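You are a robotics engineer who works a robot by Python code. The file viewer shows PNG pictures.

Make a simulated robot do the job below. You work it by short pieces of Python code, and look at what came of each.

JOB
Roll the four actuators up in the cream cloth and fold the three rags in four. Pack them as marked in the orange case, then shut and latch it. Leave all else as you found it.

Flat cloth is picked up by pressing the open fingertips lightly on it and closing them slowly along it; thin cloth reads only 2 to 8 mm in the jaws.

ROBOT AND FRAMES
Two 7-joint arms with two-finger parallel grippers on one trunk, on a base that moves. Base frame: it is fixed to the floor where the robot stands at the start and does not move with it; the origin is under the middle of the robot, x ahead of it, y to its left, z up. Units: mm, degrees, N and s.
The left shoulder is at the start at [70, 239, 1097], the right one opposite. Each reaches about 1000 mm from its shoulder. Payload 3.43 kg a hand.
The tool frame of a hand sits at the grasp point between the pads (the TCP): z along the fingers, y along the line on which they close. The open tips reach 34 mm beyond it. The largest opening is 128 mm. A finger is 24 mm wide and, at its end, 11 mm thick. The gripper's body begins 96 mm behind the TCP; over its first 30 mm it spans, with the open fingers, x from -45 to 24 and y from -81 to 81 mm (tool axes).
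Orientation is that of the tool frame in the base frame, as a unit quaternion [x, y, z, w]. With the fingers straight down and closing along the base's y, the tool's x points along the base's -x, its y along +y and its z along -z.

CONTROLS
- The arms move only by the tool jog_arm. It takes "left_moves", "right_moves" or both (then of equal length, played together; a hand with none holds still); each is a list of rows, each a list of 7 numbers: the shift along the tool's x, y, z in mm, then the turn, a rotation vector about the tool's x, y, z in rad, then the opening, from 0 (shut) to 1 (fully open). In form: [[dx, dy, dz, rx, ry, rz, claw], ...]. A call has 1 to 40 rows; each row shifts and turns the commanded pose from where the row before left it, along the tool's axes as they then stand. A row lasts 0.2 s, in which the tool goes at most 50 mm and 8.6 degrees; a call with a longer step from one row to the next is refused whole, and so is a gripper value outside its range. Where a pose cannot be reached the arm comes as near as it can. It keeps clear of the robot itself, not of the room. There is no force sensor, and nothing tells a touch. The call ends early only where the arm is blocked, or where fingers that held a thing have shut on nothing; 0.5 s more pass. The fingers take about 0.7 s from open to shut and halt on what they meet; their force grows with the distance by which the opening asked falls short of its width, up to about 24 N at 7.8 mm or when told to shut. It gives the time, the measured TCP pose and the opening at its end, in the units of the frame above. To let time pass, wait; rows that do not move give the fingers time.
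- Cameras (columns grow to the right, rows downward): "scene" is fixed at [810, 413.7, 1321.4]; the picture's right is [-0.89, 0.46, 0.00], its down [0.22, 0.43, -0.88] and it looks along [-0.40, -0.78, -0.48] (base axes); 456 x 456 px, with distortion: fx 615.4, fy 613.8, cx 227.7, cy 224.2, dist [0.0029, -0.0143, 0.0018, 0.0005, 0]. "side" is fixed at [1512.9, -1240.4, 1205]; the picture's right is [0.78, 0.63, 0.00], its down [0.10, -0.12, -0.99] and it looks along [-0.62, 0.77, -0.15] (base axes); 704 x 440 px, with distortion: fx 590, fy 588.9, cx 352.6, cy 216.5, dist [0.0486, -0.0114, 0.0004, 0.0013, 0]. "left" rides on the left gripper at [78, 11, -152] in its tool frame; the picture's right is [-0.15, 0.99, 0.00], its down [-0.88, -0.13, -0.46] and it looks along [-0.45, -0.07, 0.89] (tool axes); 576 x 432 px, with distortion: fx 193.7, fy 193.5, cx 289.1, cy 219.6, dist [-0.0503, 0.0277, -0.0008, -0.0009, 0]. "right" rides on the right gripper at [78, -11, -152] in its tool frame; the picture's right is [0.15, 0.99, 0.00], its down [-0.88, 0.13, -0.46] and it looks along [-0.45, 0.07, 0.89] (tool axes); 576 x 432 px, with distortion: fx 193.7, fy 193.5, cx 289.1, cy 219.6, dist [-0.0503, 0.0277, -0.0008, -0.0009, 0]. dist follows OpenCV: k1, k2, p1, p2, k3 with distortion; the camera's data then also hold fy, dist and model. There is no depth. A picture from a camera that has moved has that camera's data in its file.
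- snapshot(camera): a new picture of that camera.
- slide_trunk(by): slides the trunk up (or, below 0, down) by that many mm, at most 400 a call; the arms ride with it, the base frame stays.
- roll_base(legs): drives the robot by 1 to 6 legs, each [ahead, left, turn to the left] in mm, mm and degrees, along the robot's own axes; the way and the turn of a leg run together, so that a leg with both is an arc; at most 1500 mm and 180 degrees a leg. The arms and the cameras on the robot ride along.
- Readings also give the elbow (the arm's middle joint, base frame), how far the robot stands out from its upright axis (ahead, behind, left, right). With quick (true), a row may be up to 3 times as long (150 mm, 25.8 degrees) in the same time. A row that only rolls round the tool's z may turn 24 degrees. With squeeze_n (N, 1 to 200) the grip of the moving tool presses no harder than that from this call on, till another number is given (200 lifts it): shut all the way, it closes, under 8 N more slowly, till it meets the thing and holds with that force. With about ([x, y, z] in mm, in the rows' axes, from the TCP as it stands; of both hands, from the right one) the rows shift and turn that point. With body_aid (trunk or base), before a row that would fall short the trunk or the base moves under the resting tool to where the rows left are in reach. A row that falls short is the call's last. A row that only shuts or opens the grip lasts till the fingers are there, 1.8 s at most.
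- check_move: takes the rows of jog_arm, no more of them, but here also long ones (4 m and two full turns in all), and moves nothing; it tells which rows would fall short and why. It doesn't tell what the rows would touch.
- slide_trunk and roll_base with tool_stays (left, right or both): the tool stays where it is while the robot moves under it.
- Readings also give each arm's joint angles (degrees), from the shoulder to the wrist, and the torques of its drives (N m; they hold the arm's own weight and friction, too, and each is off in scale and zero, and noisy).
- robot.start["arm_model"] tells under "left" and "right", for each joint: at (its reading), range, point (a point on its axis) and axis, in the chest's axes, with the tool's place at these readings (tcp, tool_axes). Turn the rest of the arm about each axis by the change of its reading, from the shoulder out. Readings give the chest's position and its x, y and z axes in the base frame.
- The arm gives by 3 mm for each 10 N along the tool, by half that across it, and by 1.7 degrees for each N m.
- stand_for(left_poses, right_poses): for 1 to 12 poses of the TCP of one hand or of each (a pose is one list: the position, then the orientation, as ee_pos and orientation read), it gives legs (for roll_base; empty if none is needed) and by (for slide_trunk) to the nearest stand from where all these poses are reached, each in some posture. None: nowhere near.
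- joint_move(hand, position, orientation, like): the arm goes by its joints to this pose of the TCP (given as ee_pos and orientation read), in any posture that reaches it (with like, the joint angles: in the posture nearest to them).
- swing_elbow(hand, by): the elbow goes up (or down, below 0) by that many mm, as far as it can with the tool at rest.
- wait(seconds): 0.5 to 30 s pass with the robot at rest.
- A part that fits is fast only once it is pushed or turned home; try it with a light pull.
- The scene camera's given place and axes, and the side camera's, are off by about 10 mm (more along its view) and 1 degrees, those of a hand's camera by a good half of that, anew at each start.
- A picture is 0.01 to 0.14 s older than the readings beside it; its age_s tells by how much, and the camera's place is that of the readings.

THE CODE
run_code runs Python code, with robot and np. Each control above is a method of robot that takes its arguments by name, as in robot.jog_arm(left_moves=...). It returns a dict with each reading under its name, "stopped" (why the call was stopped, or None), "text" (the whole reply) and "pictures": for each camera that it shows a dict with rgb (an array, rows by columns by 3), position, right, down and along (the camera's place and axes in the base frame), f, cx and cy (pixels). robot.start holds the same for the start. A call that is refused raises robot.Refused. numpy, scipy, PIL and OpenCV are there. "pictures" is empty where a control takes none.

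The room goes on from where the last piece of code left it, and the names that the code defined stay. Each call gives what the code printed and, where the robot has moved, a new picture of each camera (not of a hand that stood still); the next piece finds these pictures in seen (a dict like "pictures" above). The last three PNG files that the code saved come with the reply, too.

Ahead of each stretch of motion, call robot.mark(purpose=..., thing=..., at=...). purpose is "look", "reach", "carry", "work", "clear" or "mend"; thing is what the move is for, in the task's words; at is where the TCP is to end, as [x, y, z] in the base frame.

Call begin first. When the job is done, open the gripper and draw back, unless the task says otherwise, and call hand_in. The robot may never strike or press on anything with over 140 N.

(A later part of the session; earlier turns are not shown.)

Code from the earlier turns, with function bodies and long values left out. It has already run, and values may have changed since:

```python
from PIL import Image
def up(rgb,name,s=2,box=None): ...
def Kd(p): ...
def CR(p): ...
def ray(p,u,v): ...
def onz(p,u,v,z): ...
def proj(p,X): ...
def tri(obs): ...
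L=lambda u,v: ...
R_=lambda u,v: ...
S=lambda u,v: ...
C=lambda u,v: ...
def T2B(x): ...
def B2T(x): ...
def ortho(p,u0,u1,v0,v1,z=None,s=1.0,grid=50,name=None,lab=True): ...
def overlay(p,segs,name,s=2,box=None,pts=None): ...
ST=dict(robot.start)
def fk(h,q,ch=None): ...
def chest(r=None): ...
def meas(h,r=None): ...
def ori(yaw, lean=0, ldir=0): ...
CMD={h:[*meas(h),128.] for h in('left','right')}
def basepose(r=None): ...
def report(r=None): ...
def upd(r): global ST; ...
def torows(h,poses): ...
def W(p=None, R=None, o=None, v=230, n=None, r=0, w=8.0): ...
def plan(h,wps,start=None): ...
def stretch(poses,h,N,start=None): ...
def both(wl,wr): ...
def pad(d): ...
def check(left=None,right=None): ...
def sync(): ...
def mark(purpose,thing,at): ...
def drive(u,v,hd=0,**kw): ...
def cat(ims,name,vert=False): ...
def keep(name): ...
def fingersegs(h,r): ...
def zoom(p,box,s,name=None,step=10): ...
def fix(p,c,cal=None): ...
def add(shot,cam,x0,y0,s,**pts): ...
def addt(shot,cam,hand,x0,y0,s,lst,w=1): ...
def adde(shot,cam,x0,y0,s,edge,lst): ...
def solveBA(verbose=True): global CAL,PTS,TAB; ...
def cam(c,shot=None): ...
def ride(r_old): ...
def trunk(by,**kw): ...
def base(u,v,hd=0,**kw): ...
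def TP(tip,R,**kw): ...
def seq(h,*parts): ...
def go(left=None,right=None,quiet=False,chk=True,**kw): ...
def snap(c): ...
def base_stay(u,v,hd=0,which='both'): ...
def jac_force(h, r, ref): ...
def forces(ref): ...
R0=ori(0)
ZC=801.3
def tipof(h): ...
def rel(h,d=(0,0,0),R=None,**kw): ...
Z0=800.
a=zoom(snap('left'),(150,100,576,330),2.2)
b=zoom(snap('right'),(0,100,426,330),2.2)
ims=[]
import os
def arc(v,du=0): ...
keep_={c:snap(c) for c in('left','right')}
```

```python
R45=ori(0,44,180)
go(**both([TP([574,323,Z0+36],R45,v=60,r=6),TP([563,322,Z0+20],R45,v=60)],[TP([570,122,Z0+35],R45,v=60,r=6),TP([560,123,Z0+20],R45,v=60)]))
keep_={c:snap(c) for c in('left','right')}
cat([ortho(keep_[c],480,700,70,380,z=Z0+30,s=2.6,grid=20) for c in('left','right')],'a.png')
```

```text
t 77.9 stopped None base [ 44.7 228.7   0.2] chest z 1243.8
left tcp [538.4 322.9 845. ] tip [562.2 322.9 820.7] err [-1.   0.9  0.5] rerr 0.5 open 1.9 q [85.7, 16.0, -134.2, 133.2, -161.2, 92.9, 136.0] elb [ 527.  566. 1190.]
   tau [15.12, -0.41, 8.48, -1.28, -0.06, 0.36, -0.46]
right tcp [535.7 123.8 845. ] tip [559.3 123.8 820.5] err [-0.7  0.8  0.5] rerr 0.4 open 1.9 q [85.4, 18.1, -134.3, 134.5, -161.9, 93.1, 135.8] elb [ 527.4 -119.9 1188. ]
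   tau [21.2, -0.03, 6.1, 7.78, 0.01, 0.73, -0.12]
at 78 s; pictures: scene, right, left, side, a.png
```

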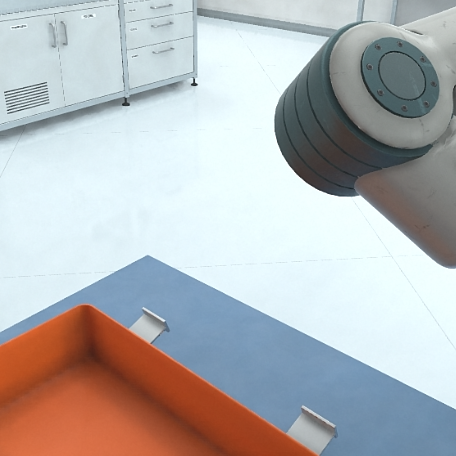

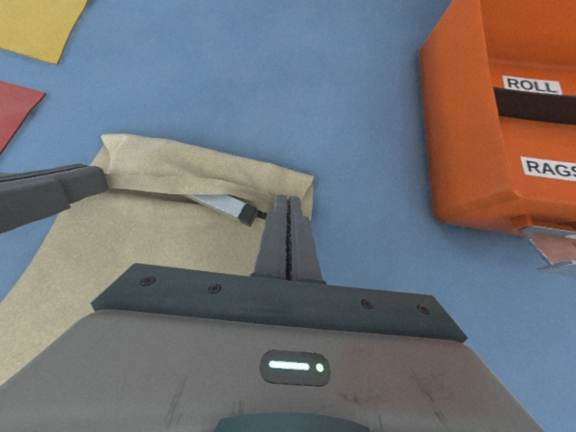

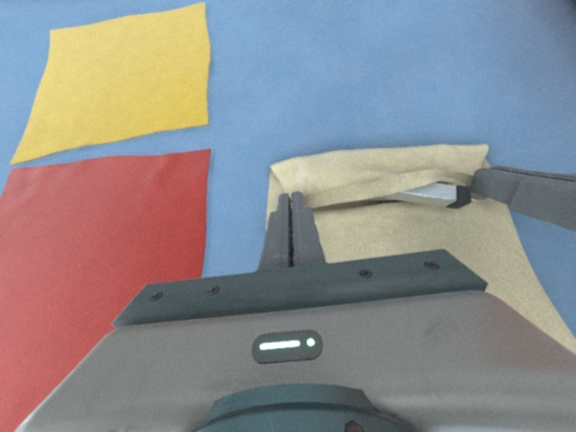

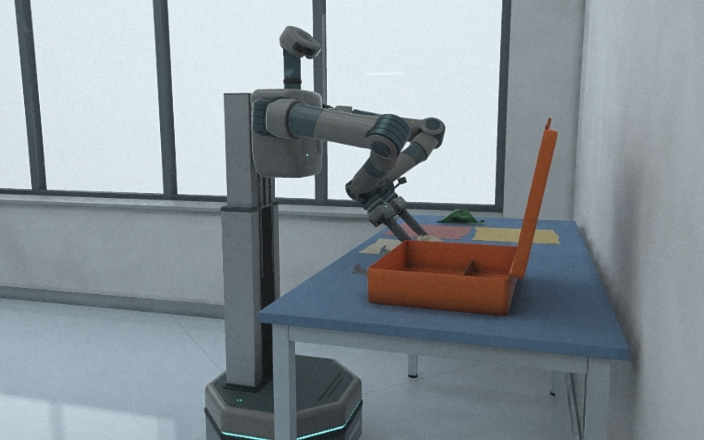

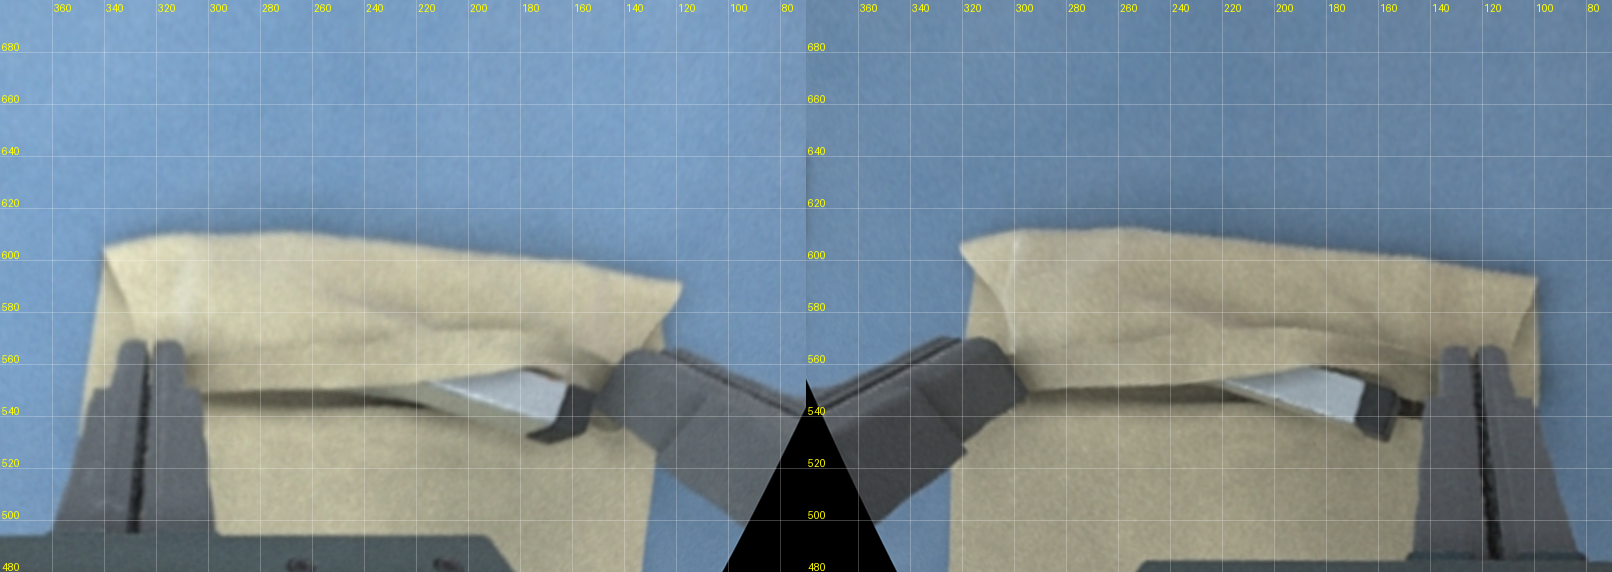

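```python
go(left=seq('left',[W(o=14,n=1)],[W(n=1)]),right=seq('right',[W(o=14,n=1)],[W(n=1)]),quiet=True)
mark('reach','cream cloth',[385,345,Z0+34])
d=both([TP([538,322,Z0+52],ori(0,38,180),r=20,v=150),TP([480,335,Z0+62],ori(0,10,180),o=30,r=20),TP([425,342,Z0+55],R0)],
       [TP([535,123,Z0+52],ori(0,38,180),r=20,v=150),TP([480,123,Z0+62],ori(0,10,180),o=30,r=20),TP([425,125,Z0+55],R0)])
go(**d)
keep_={c:snap(c) for c in('left','right')}
cat([ortho(keep_[c],330,680,60,400,z=Z0,s=2.4,grid=20) for c in('left','right')],'a.png')
```

```text
t 83.5 stopped None base [ 44.7 228.7   0.2] chest z 1243.1
left tcp [424.3 343.7 889.4] tip [424.4 343.7 855.4] err [-0.7  1.7  0.4] rerr 0.3 open 29.6 q [97.8, 26.0, -123.4, 137.3, -108.6, 64.9, 112.9] elb [ 507.1  632.7 1280. ]
   tau [16.25, -1.4, 11.33, -1.95, 0.05, -0.31, -0.52]
right tcp [424.3 124.8 888.4] tip [424.4 125.  854.4] err [-0.7 -0.2 -0.6] rerr 0.3 open 30.0 q [96.8, 25.0, -122.0, 136.8, -108.3, 65.7, 114.4] elb [ 515.3 -164.7 1273. ]
   tau [22.17, -0.99, 8.33, 5.77, -0.11, -0.12, -0.09]
at 84 s; pictures: scene, right, left, side, a.png
```

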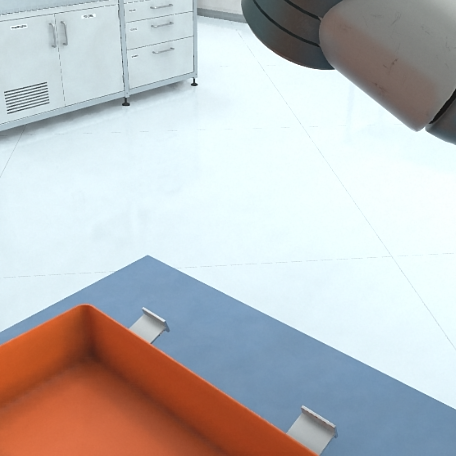

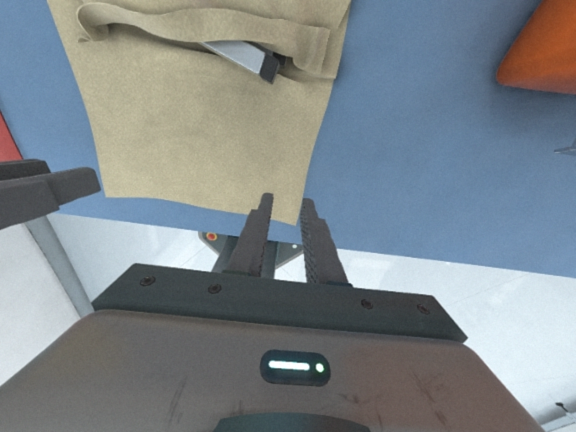

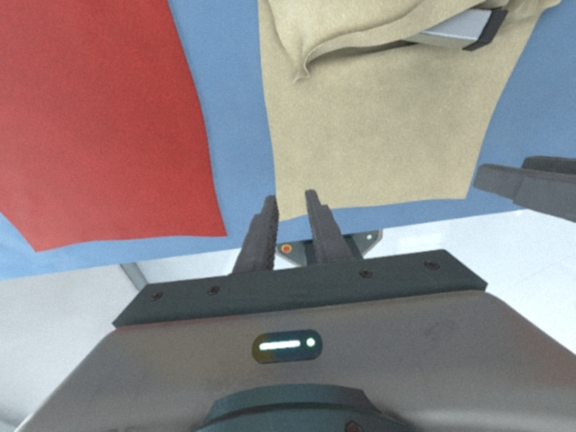

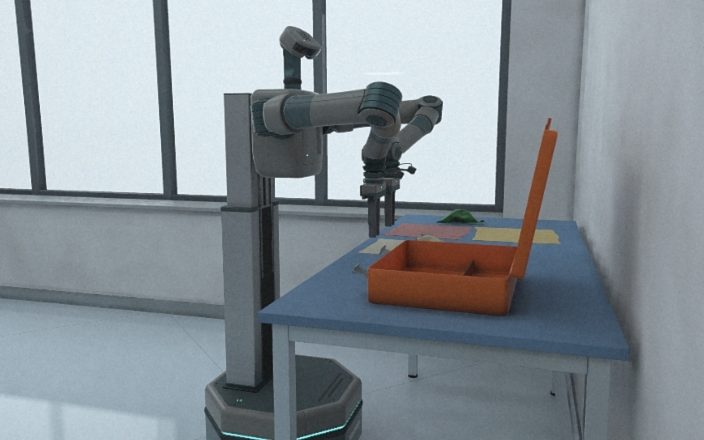

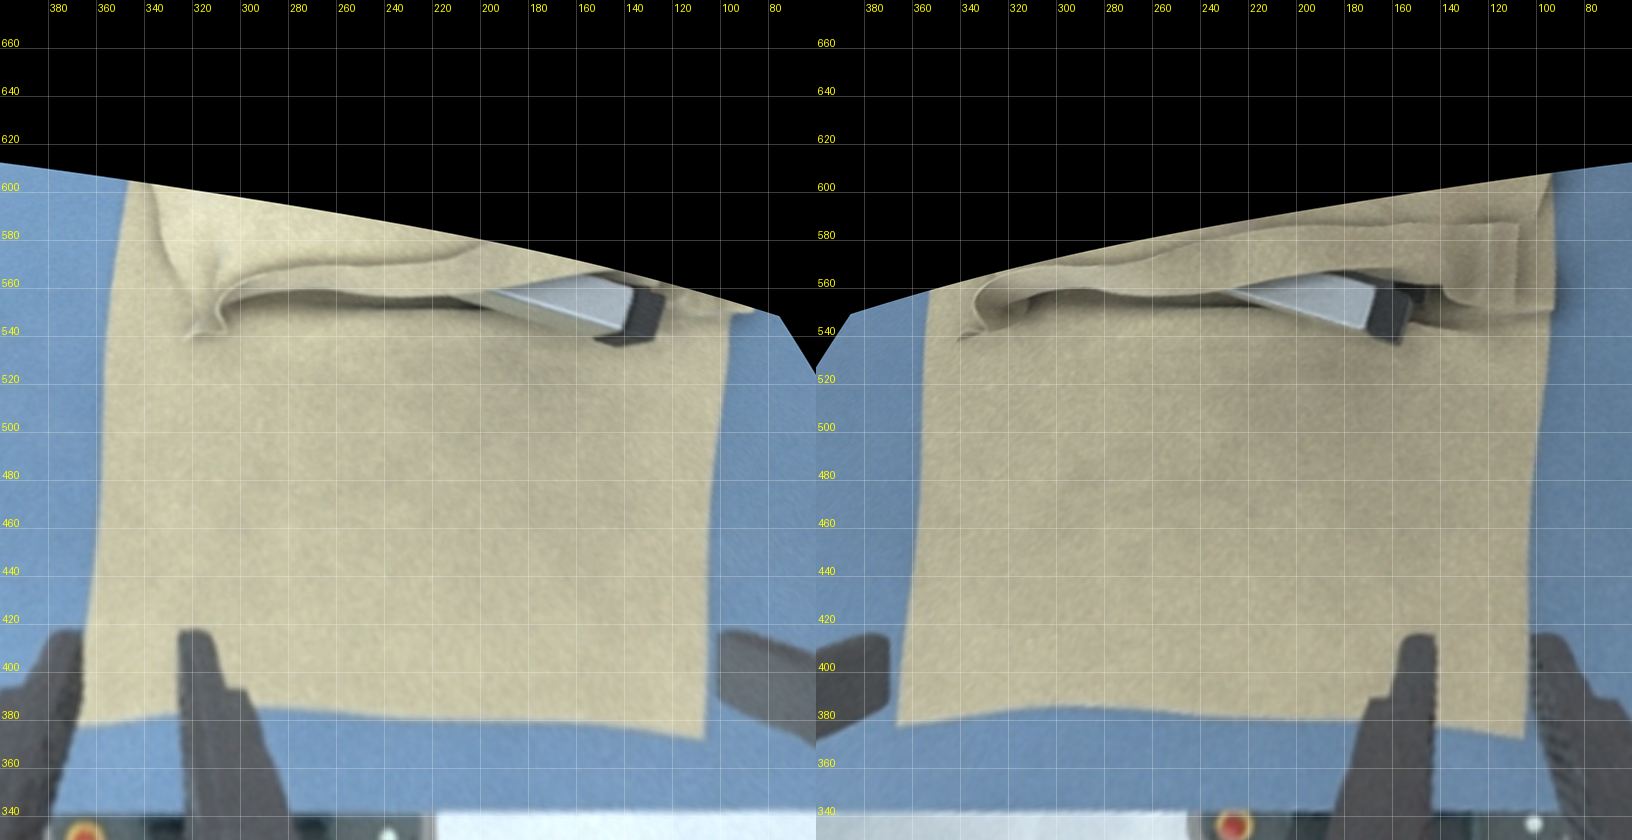

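```python
ZT=799.5
d=both([TP([392,345,Z0+22],R0,o=28,r=12,v=150),TP([382.5,344.5,Z0+6],R0,v=80)],[TP([388,126,Z0+22],R0,o=28,r=12,v=150),TP([378,126,Z0+6],R0,v=80)])
go(**d,quiet=True); REF=dict(ST)
def pinch(spec,n=6,press=3.0,zc=None):
    # spec: hand -> shift (du,dv) made while closing
    zc=ZC if zc is None else zc; d={}
    for h,sh in spec.items():
        t=tipof(h); R=CMD[h][1]; e=meas(h)[0][2]-CMD[h][0][2]; t=np.array([t[0],t[1],zc-press-e]); o=CMD[h][2]
        sh=np.array([sh[0],sh[1],0.])
        pl=plan(h,[TP(t,R,n=1)]); pl+=[pl[-1]]
        p=pl[-1][0]
        for i in range(1,n+2): pl.append((p+sh*min(i/n,1)+[0,0,1e-2*i],R,max(o*(1-max(i-1,0)/n),0)))
        pl+=[(pl[-1][0]+[0,0,.02],R,0.)]
        d[h]=pl
    go(**d)
pinch({'left':(0,-12),'right':(0,12)}); forces(REF)
a=zoom(snap('left'),(200,130,400,280),4);b=zoom(snap('right'),(180,130,380,280),4);cat([a,b],'a.png')
```

```text
t 91.8 stopped None base [ 44.7 228.7   0.2] chest z 1243.2
left tcp [382.3 334.7 835.1] tip [382.5 334.7 801.1] err [-0.2  2.2  2.4] rerr 0.4 open 1.9 q [88.9, 22.2, -126.4, 138.6, -120.4, 67.7, 122.5] elb [ 518.3  607.5 1216. ]
   tau [13.49, -1.85, 8.16, -1.66, -0.02, -0.54, -0.43]
right tcp [377.1 138.4 835.4] tip [377.1 138.4 801.4] err [-0.9  0.4  2.4] rerr 0.1 open 4.2 q [87.8, 19.9, -125.0, 138.4, -119.8, 69.0, 125.2] elb [ 526.4 -130.3 1209. ]
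   tau [19.2, -1.38, 6.4, 6.3, -0.29, -0.41, -0.05]
F {'left': [0.1, 0.1, 7.6], 'right': [-0.0, -1.3, 7.6]}
at 92 s; pictures: scene, right, left, side, a.png
```

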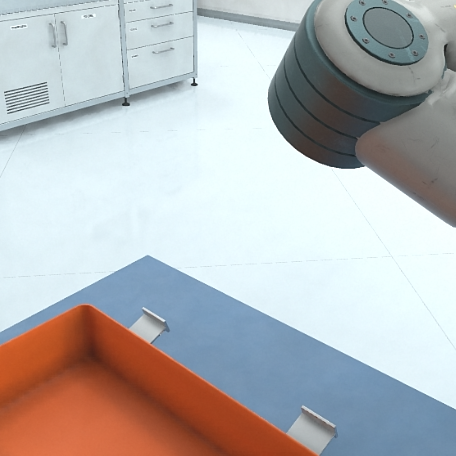

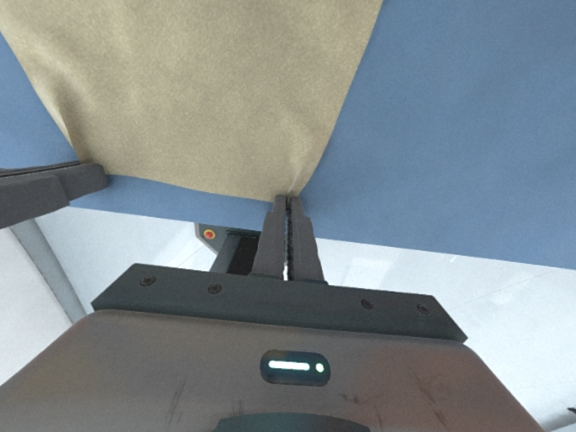

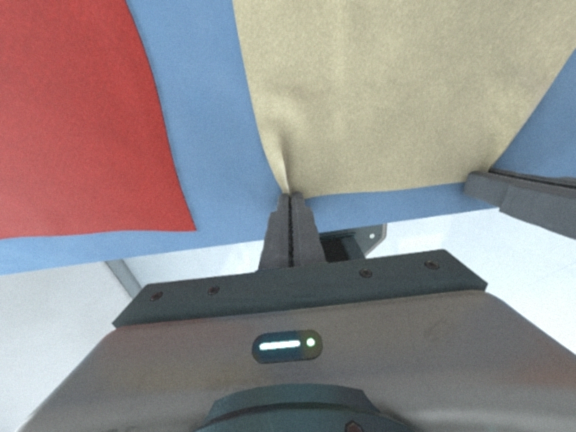

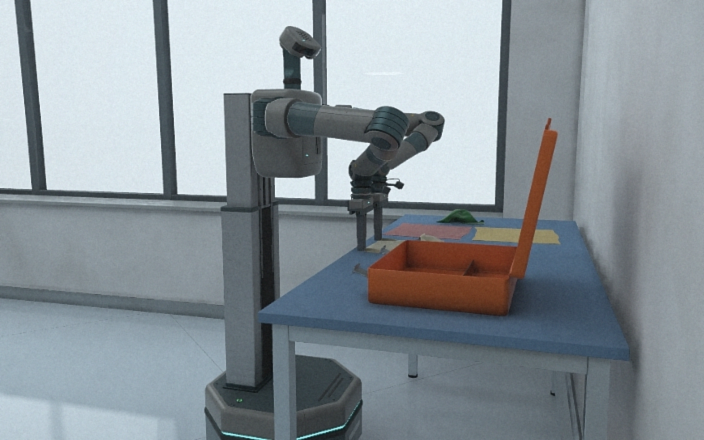

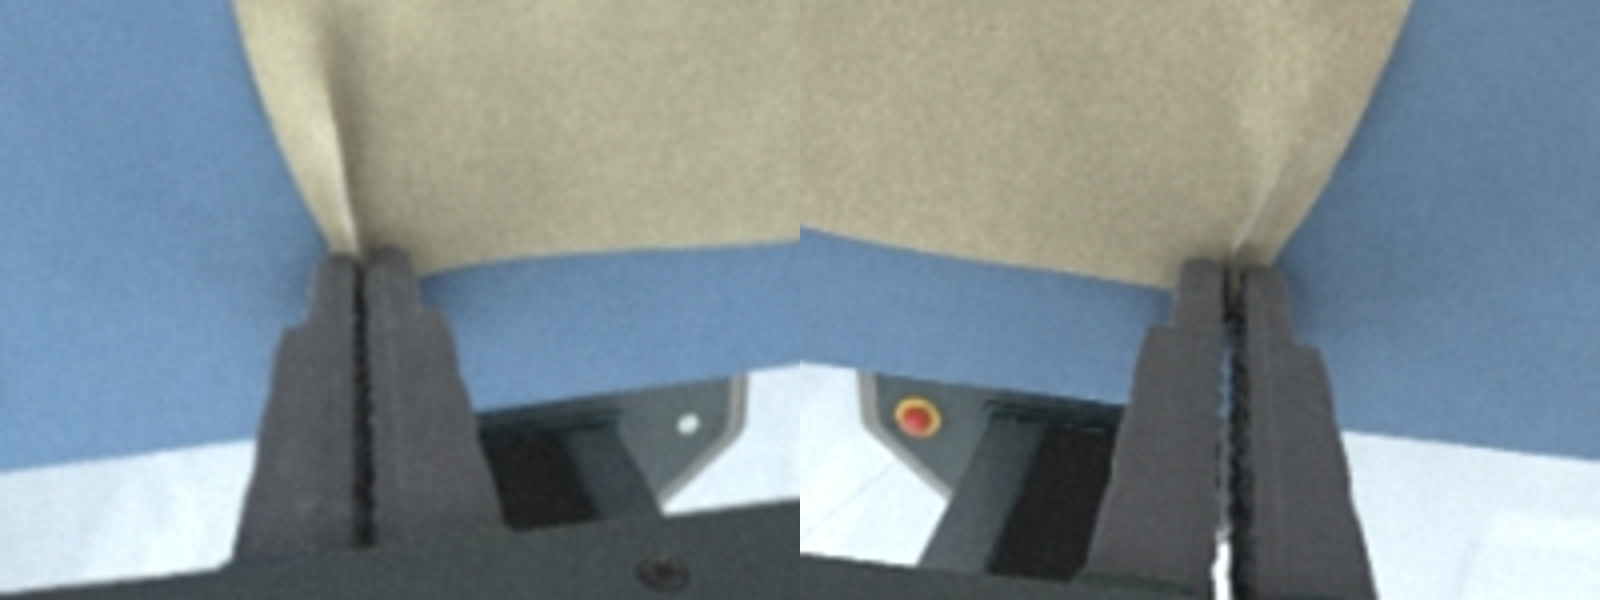

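```python
mark('work','cream cloth',[700,324,Z0+50])
def arc(v0,v1,du): 
    return [TP([398+du,v0,Z0+45],R0,v=160,r=25),TP([460+du,v0*.6+v1*.4,Z0+125],R0,v=160,r=40),TP([562+du,v1,Z0+160],ori(0,8,0),v=160)]
go(**both(arc(333,325,3),arc(138,127,0)))
keep_={c:snap(c) for c in('left','right')}
a=zoom(keep_['left'],(200,0,576,300),2.2);b=zoom(keep_['right'],(0,0,376,300),2.2);cat([a,b],'a.png')
cat([ortho(keep_[c],480,700,70,380,z=Z0+25,s=2.6,grid=20) for c in('left','right')],'b.png')
zoom(snap('side'),(360,170,500,270),8,'c.png')
```

```text
t 94.6 stopped None base [ 44.7 228.7   0.2] chest z 1243.8
left tcp [568.7 326.5 994.1] tip [564.2 326.6 960.4] err [-1.   1.5  0.4] rerr 0.4 open 1.9 q [105.9, 26.0, -113.6, 109.0, -73.6, 71.9, 75.3] elb [ 497.8  631.2 1341. ]
   tau [17.93, -1.89, 15.04, -4.39, 0.15, -0.3, -0.41]
right tcp [566.  127.5 993.6] tip [561.2 127.5 959.9] err [-0.7  0.5 -0.1] rerr 0.2 open 1.5 q [105.2, 27.4, -112.7, 109.8, -73.9, 72.8, 76.1] elb [ 500.2 -180.1 1335. ]
   tau [26.62, -2.19, 9.74, 2.95, -0.11, -0.06, -0.02]
at 96 s; pictures: scene, right, left, side, a.png, b.png, c.png
```

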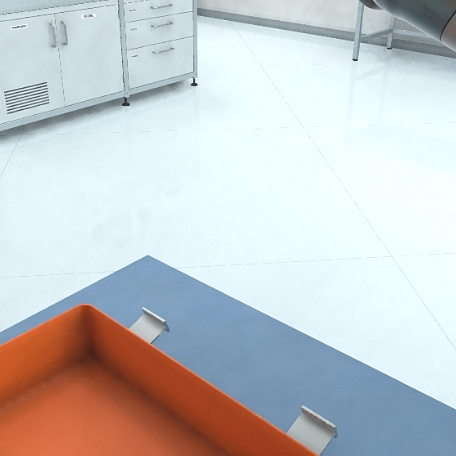

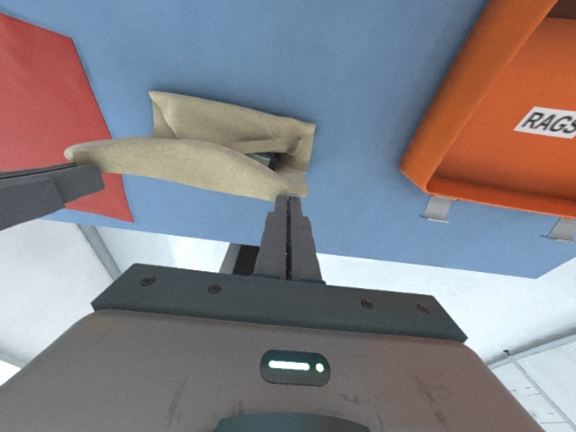

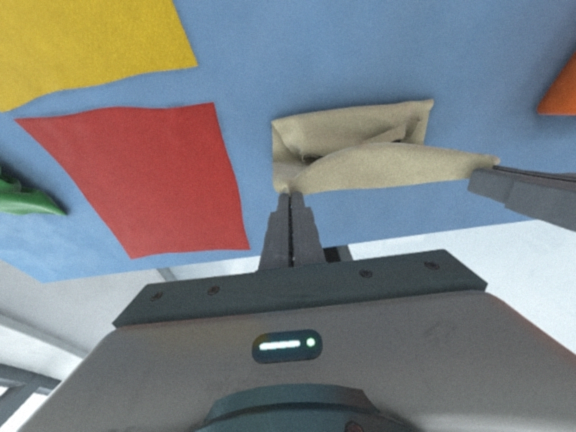

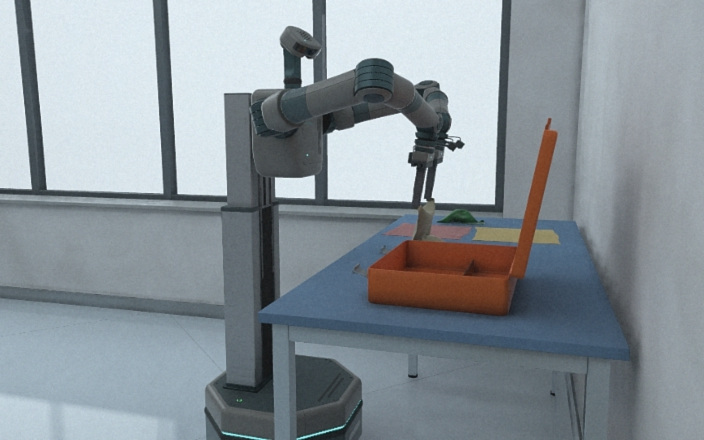

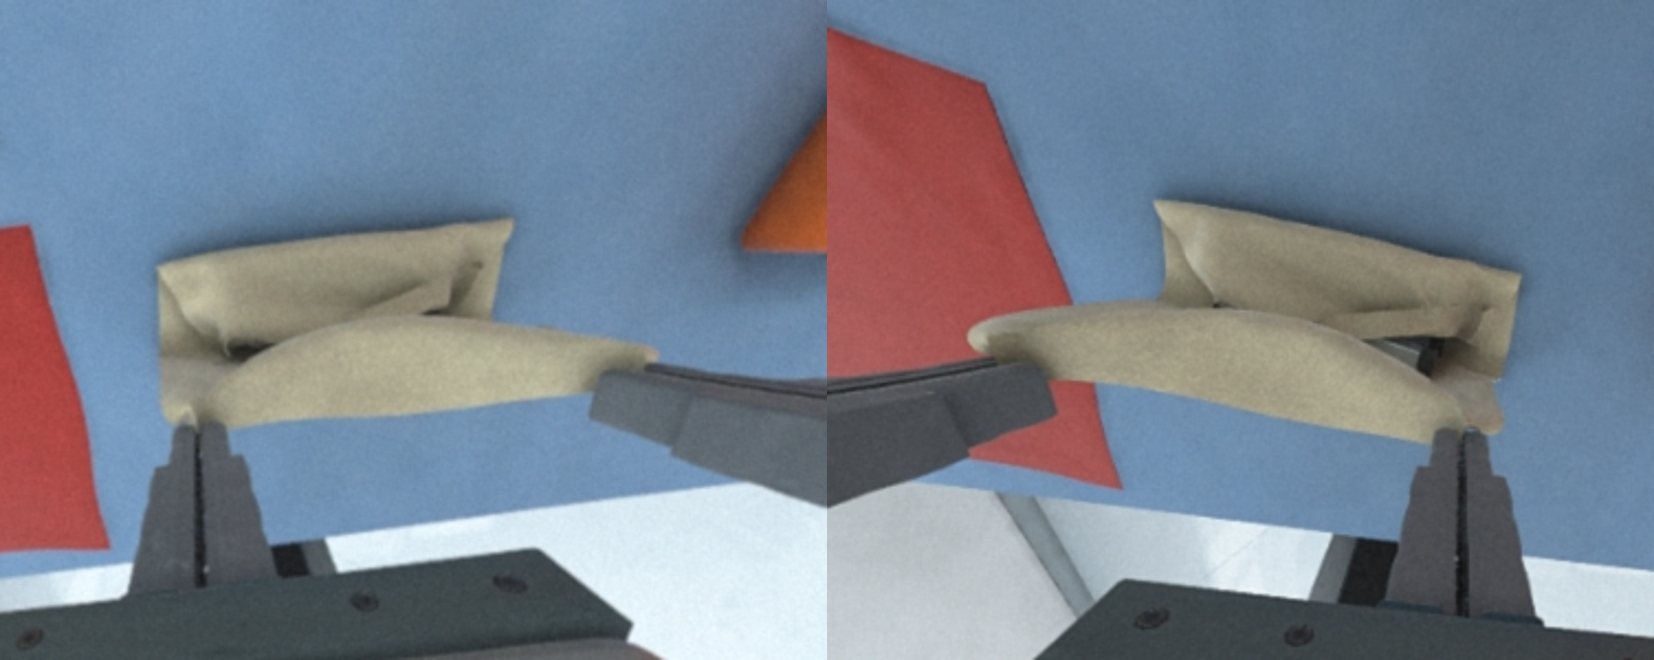

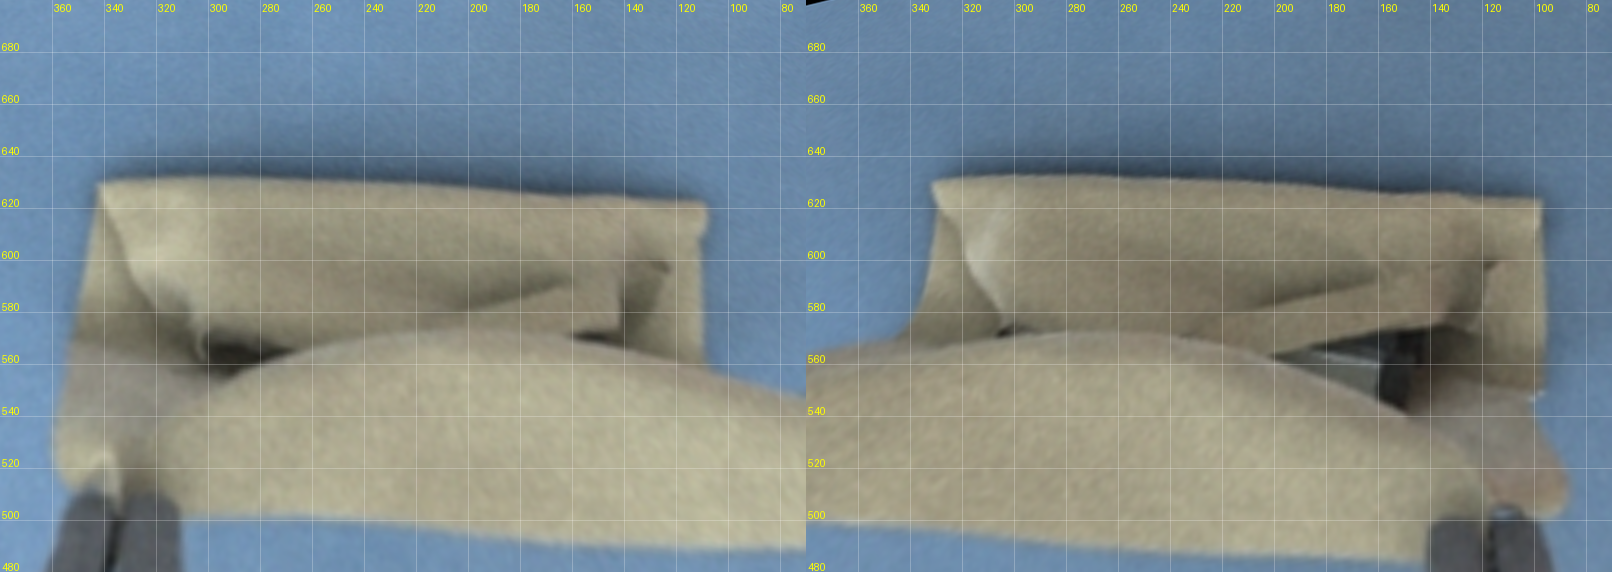

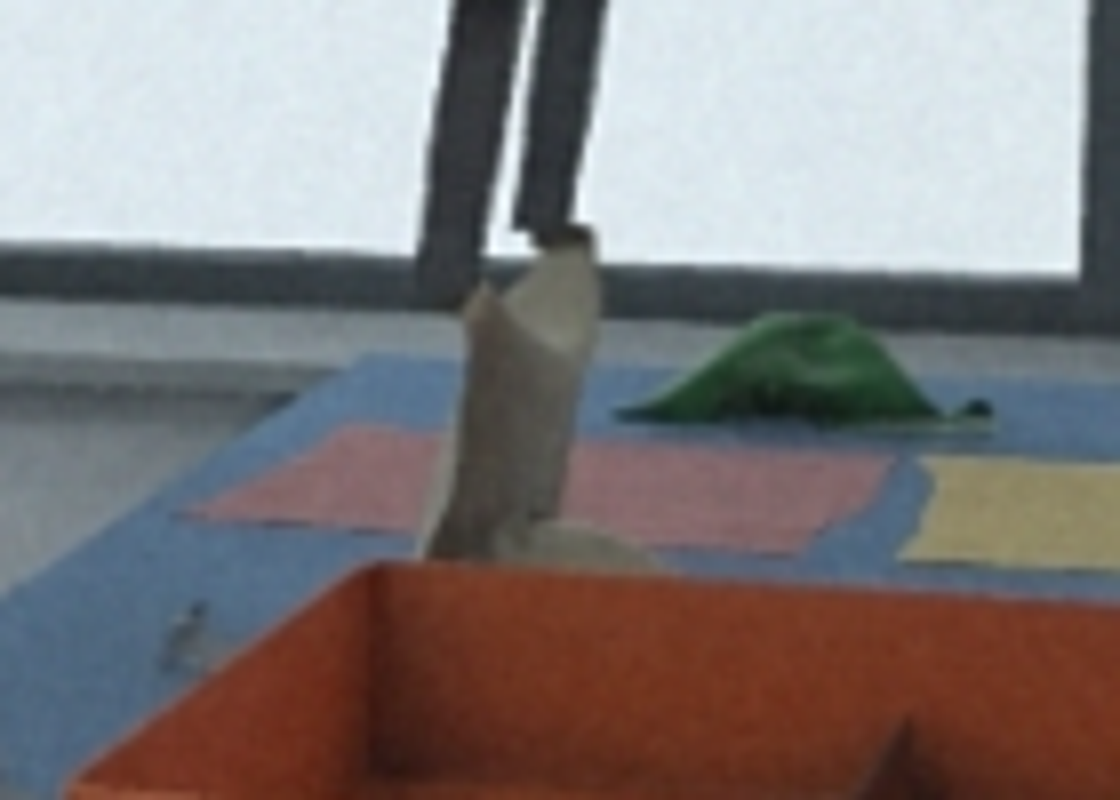

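```python
def arc(v1,du): 
    return [TP([592+du,v1,Z0+182],ori(0,12,0),v=120,r=20),TP([655+du,v1,Z0+158],ori(0,20,0),v=140,r=30),TP([700+du,v1,Z0+108],ori(0,28,0),v=140)]
go(**both(arc(323,4),arc(123,0)))
keep_={c:snap(c) for c in('left','right')}
a=zoom(keep_['left'],(200,0,576,300),2.2);b=zoom(keep_['right'],(0,0,376,300),2.2);cat([a,b],'a.png')
zoom(snap('side'),(380,170,520,270),8,'c.png')
```

```text
t 99.4 stopped None base [ 44.7 228.7   0.2] chest z 1243.0
left tcp [719.4 324.7 938.4] tip [703.6 324.7 908.3] err [-0.6  1.7  0.4] rerr 0.3 open 1.9 q [90.2, 7.1, -111.9, 45.9, -58.4, 97.1, 35.0] elb [ 541.  493. 1233.]
   tau [24.09, -0.89, 10.65, -5.1, 0.11, -0.12, -0.52]
right tcp [716.  123.6 937.7] tip [700.  123.7 907.7] err [ 0.   0.6 -0.3] rerr 0.2 open 1.5 q [90.3, 9.6, -111.4, 48.9, -58.7, 96.6, 36.3] elb [ 543.2  -50.7 1234. ]
   tau [33.14, -1.34, 7.42, 2.1, 0.01, 0.29, -0.04]
at 100 s; pictures: scene, right, left, side, a.png, c.png
```

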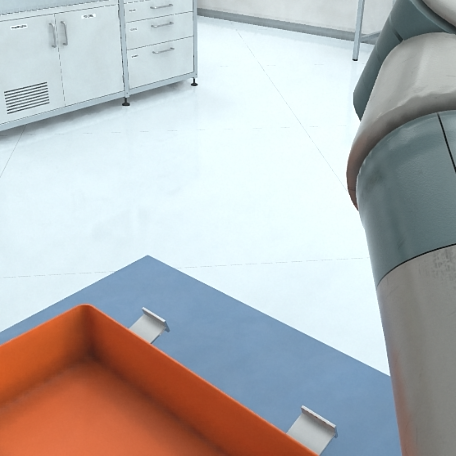

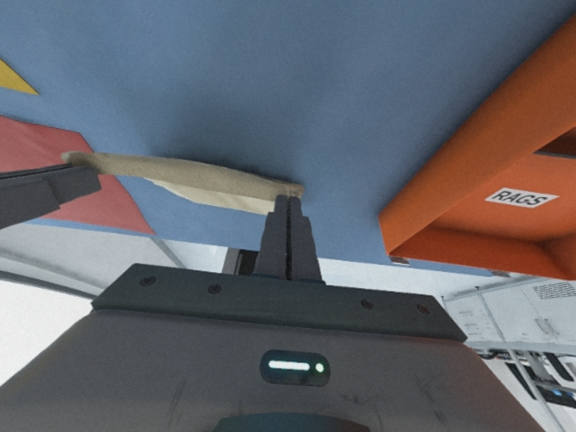

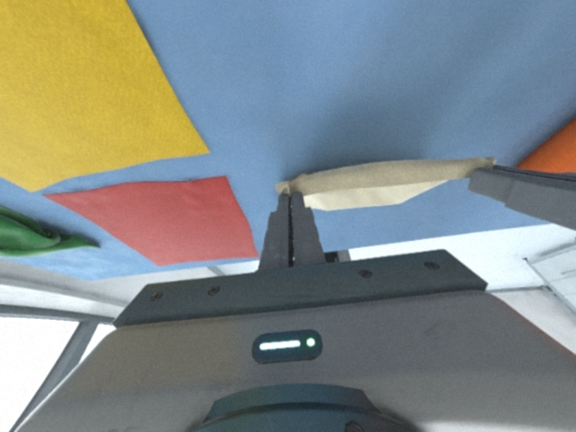

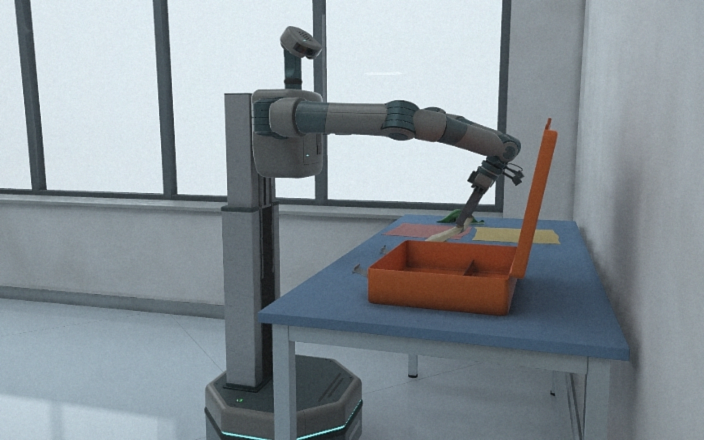

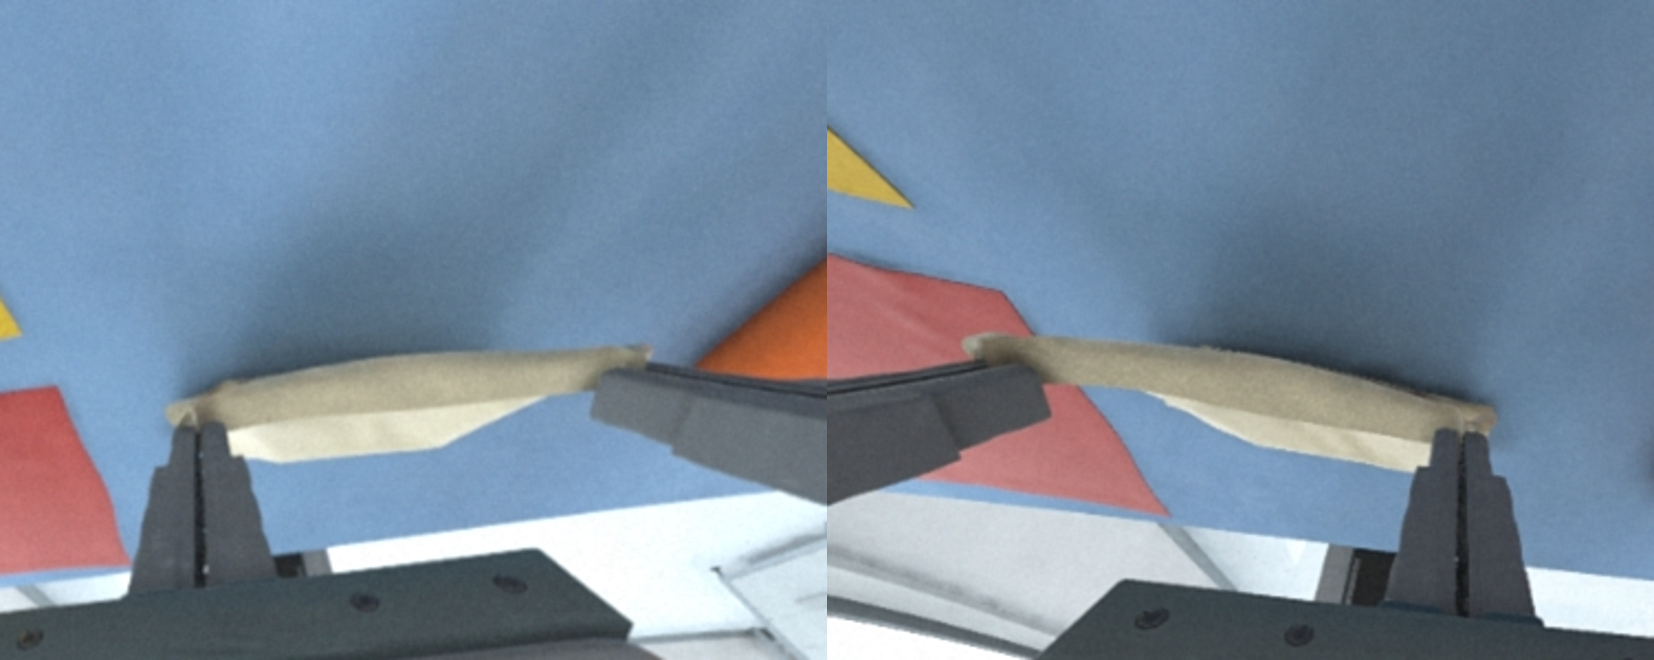

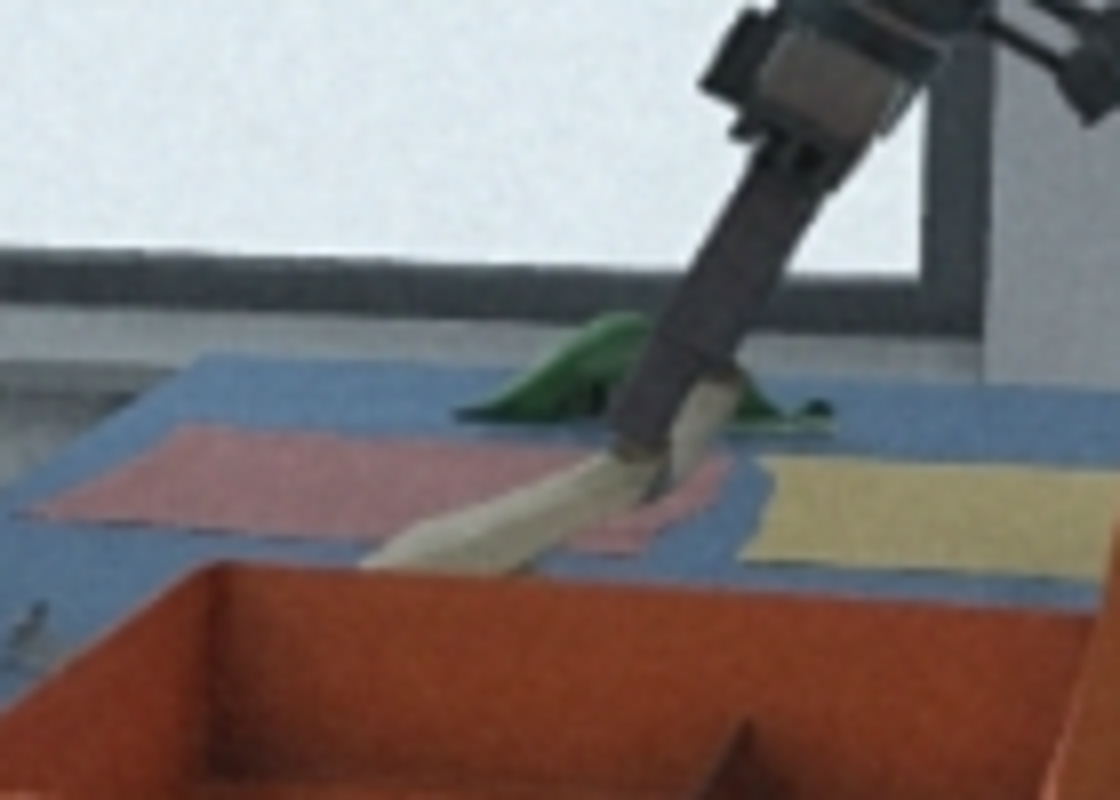

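```python
def arc(v1,du): 
    return [TP([713+du,v1,Z0+60],ori(0,28,0),v=130,r=20),TP([704+du,v1,Z0+14],ori(0,28,0),v=130)]
go(**both(arc(323,4),arc(123,0)),quiet=True)
mark('clear','cream cloth',[660,340,Z0+190])
go(left=seq('left',[W(o=18,n=1)],[W(n=1)]),right=seq('right',[W(o=18,n=1)],[W(n=1)]),quiet=True)
go(**both([TP([728,323,Z0+55],ori(0,22,0),v=150,r=25),TP([660,340,Z0+150],R0,o=36)],[TP([724,123,Z0+55],ori(0,22,0),v=150,r=25),TP([660,110,Z0+150],R0,o=36)]))
keep_={c:snap(c) for c in('left','right')}
cat([ortho(keep_[c],520,780,60,400,z=Z0+20,s=2.4,grid=20) for c in('left','right')],'a.png')
ortho(keep_['left'],330,1110,60,1050,z=Z0,s=1.3,name='b.png')
```

```text
t 106.5 stopped None base [ 44.7 228.7   0.2] chest z 1242.8
left tcp [659.5 341.9 983.8] tip [659.5 341.8 949.8] err [-0.5  1.9 -0.2] rerr 0.2 open 36.9 q [105.9, 24.5, -116.9, 97.8, -77.7, 68.5, 67.2] elb [ 502.1  620.7 1339. ]
   tau [19.87, -2.72, 14.76, -5.29, -0.02, -0.28, -0.4]
right tcp [660.4 110.5 983.7] tip [660.2 110.5 949.7] err [ 0.4  0.5 -0.3] rerr 0.2 open 36.9 q [105.5, 25.9, -116.3, 98.3, -78.3, 69.3, 67.4] elb [ 503.5 -169.5 1336. ]
   tau [27.91, -2.08, 10.09, 2.23, -0.21, -0.06, -0.02]
at 106 s; pictures: scene, right, left, side, a.png, b.png
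```

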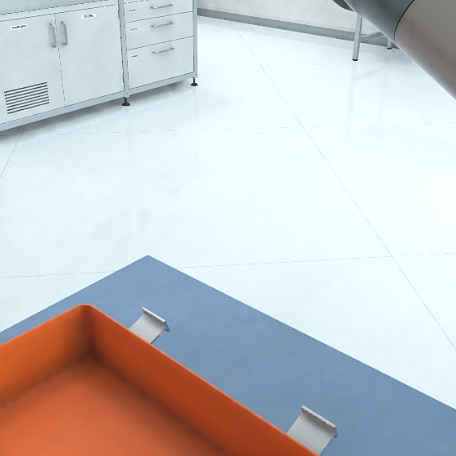

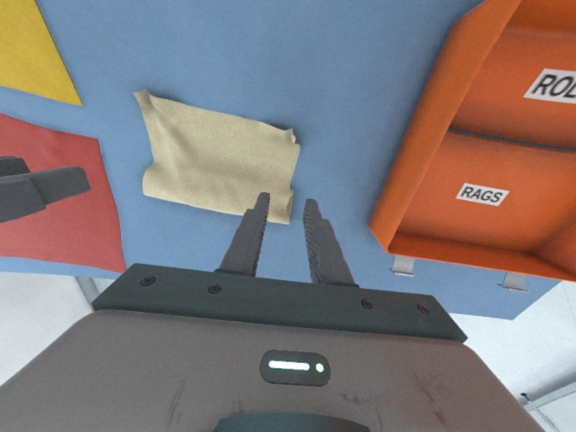

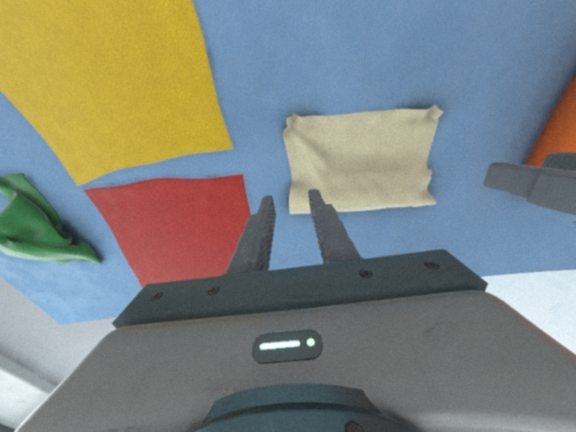

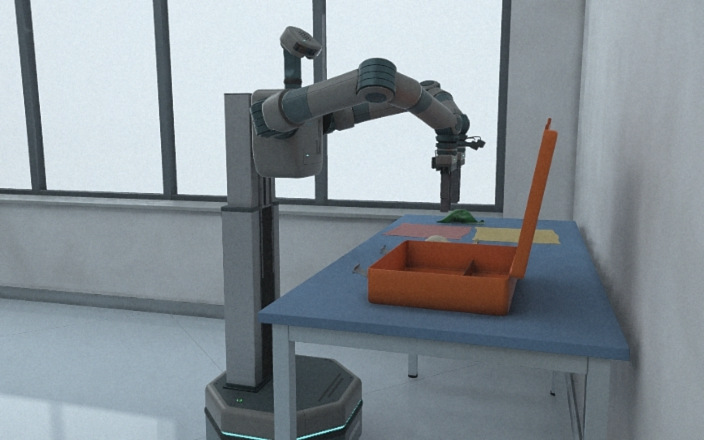

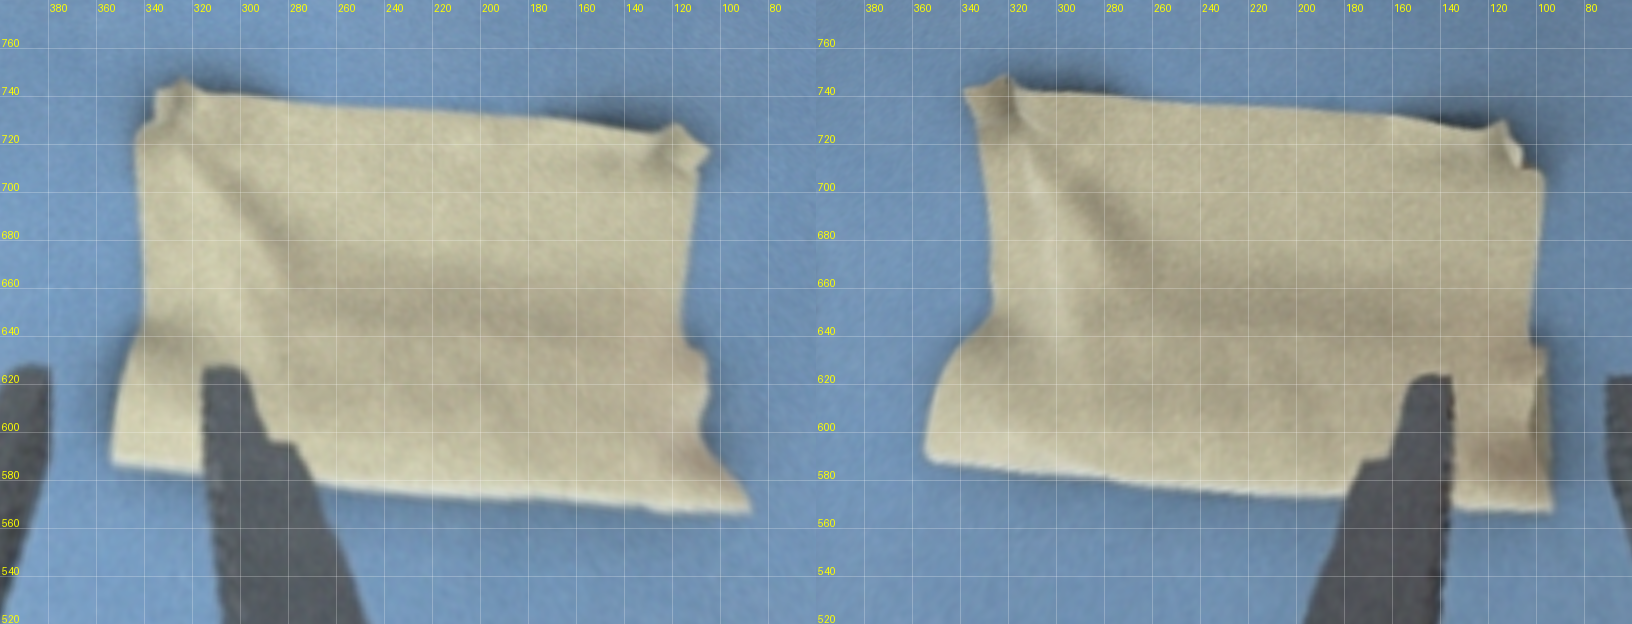

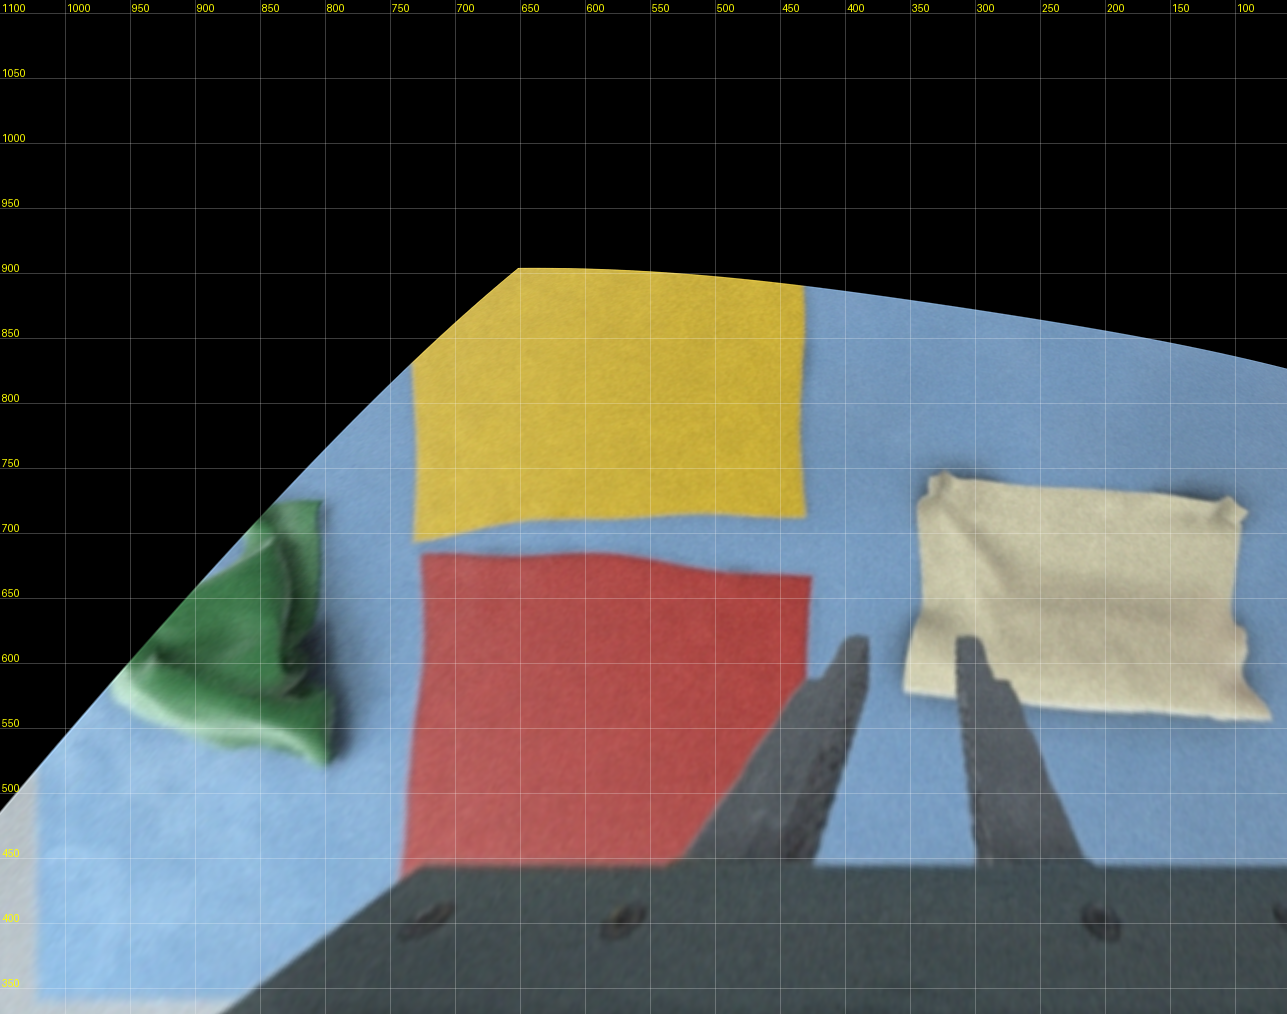

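```python
keep('roll')
mark('reach','red rag',[535,718,Z0+34])
base(95,578,0); report()
keep_={c:snap(c) for c in('left','right')}
ortho(keep_['left'],330,1000,330,1050,z=Z0,s=1.6,name='a.png');ortho(keep_['right'],330,1000,330,1050,z=Z0,s=1.6,name='b.png')
```

```text
t 109.2 stopped None base [ 95.1 578.   -0.4] chest z 1242.8
left tcp [712.5 686.4 983.7] tip [712.4 686.3 949.7] err [-0.4  1.9 -0.2] rerr 0.2 open 36.9 q [105.9, 24.5, -116.9, 97.8, -77.7, 68.5, 67.2] elb [ 558.4  966.7 1339. ]
   tau [19.13, -2.07, 14.27, -5.41, -0.05, -0.41, -0.44]
right tcp [710.4 455.2 983.8] tip [710.2 455.1 949.8] err [ 0.4  0.5 -0.3] rerr 0.2 open 36.9 q [105.5, 25.9, -116.3, 98.3, -78.3, 69.3, 67.4] elb [ 550.9  175.8 1336. ]
   tau [28.16, -1.87, 9.9, 2.36, -0.21, 0.04, 0.0]
at 109 s; pictures: scene, right, left, side, a.png, b.png
```

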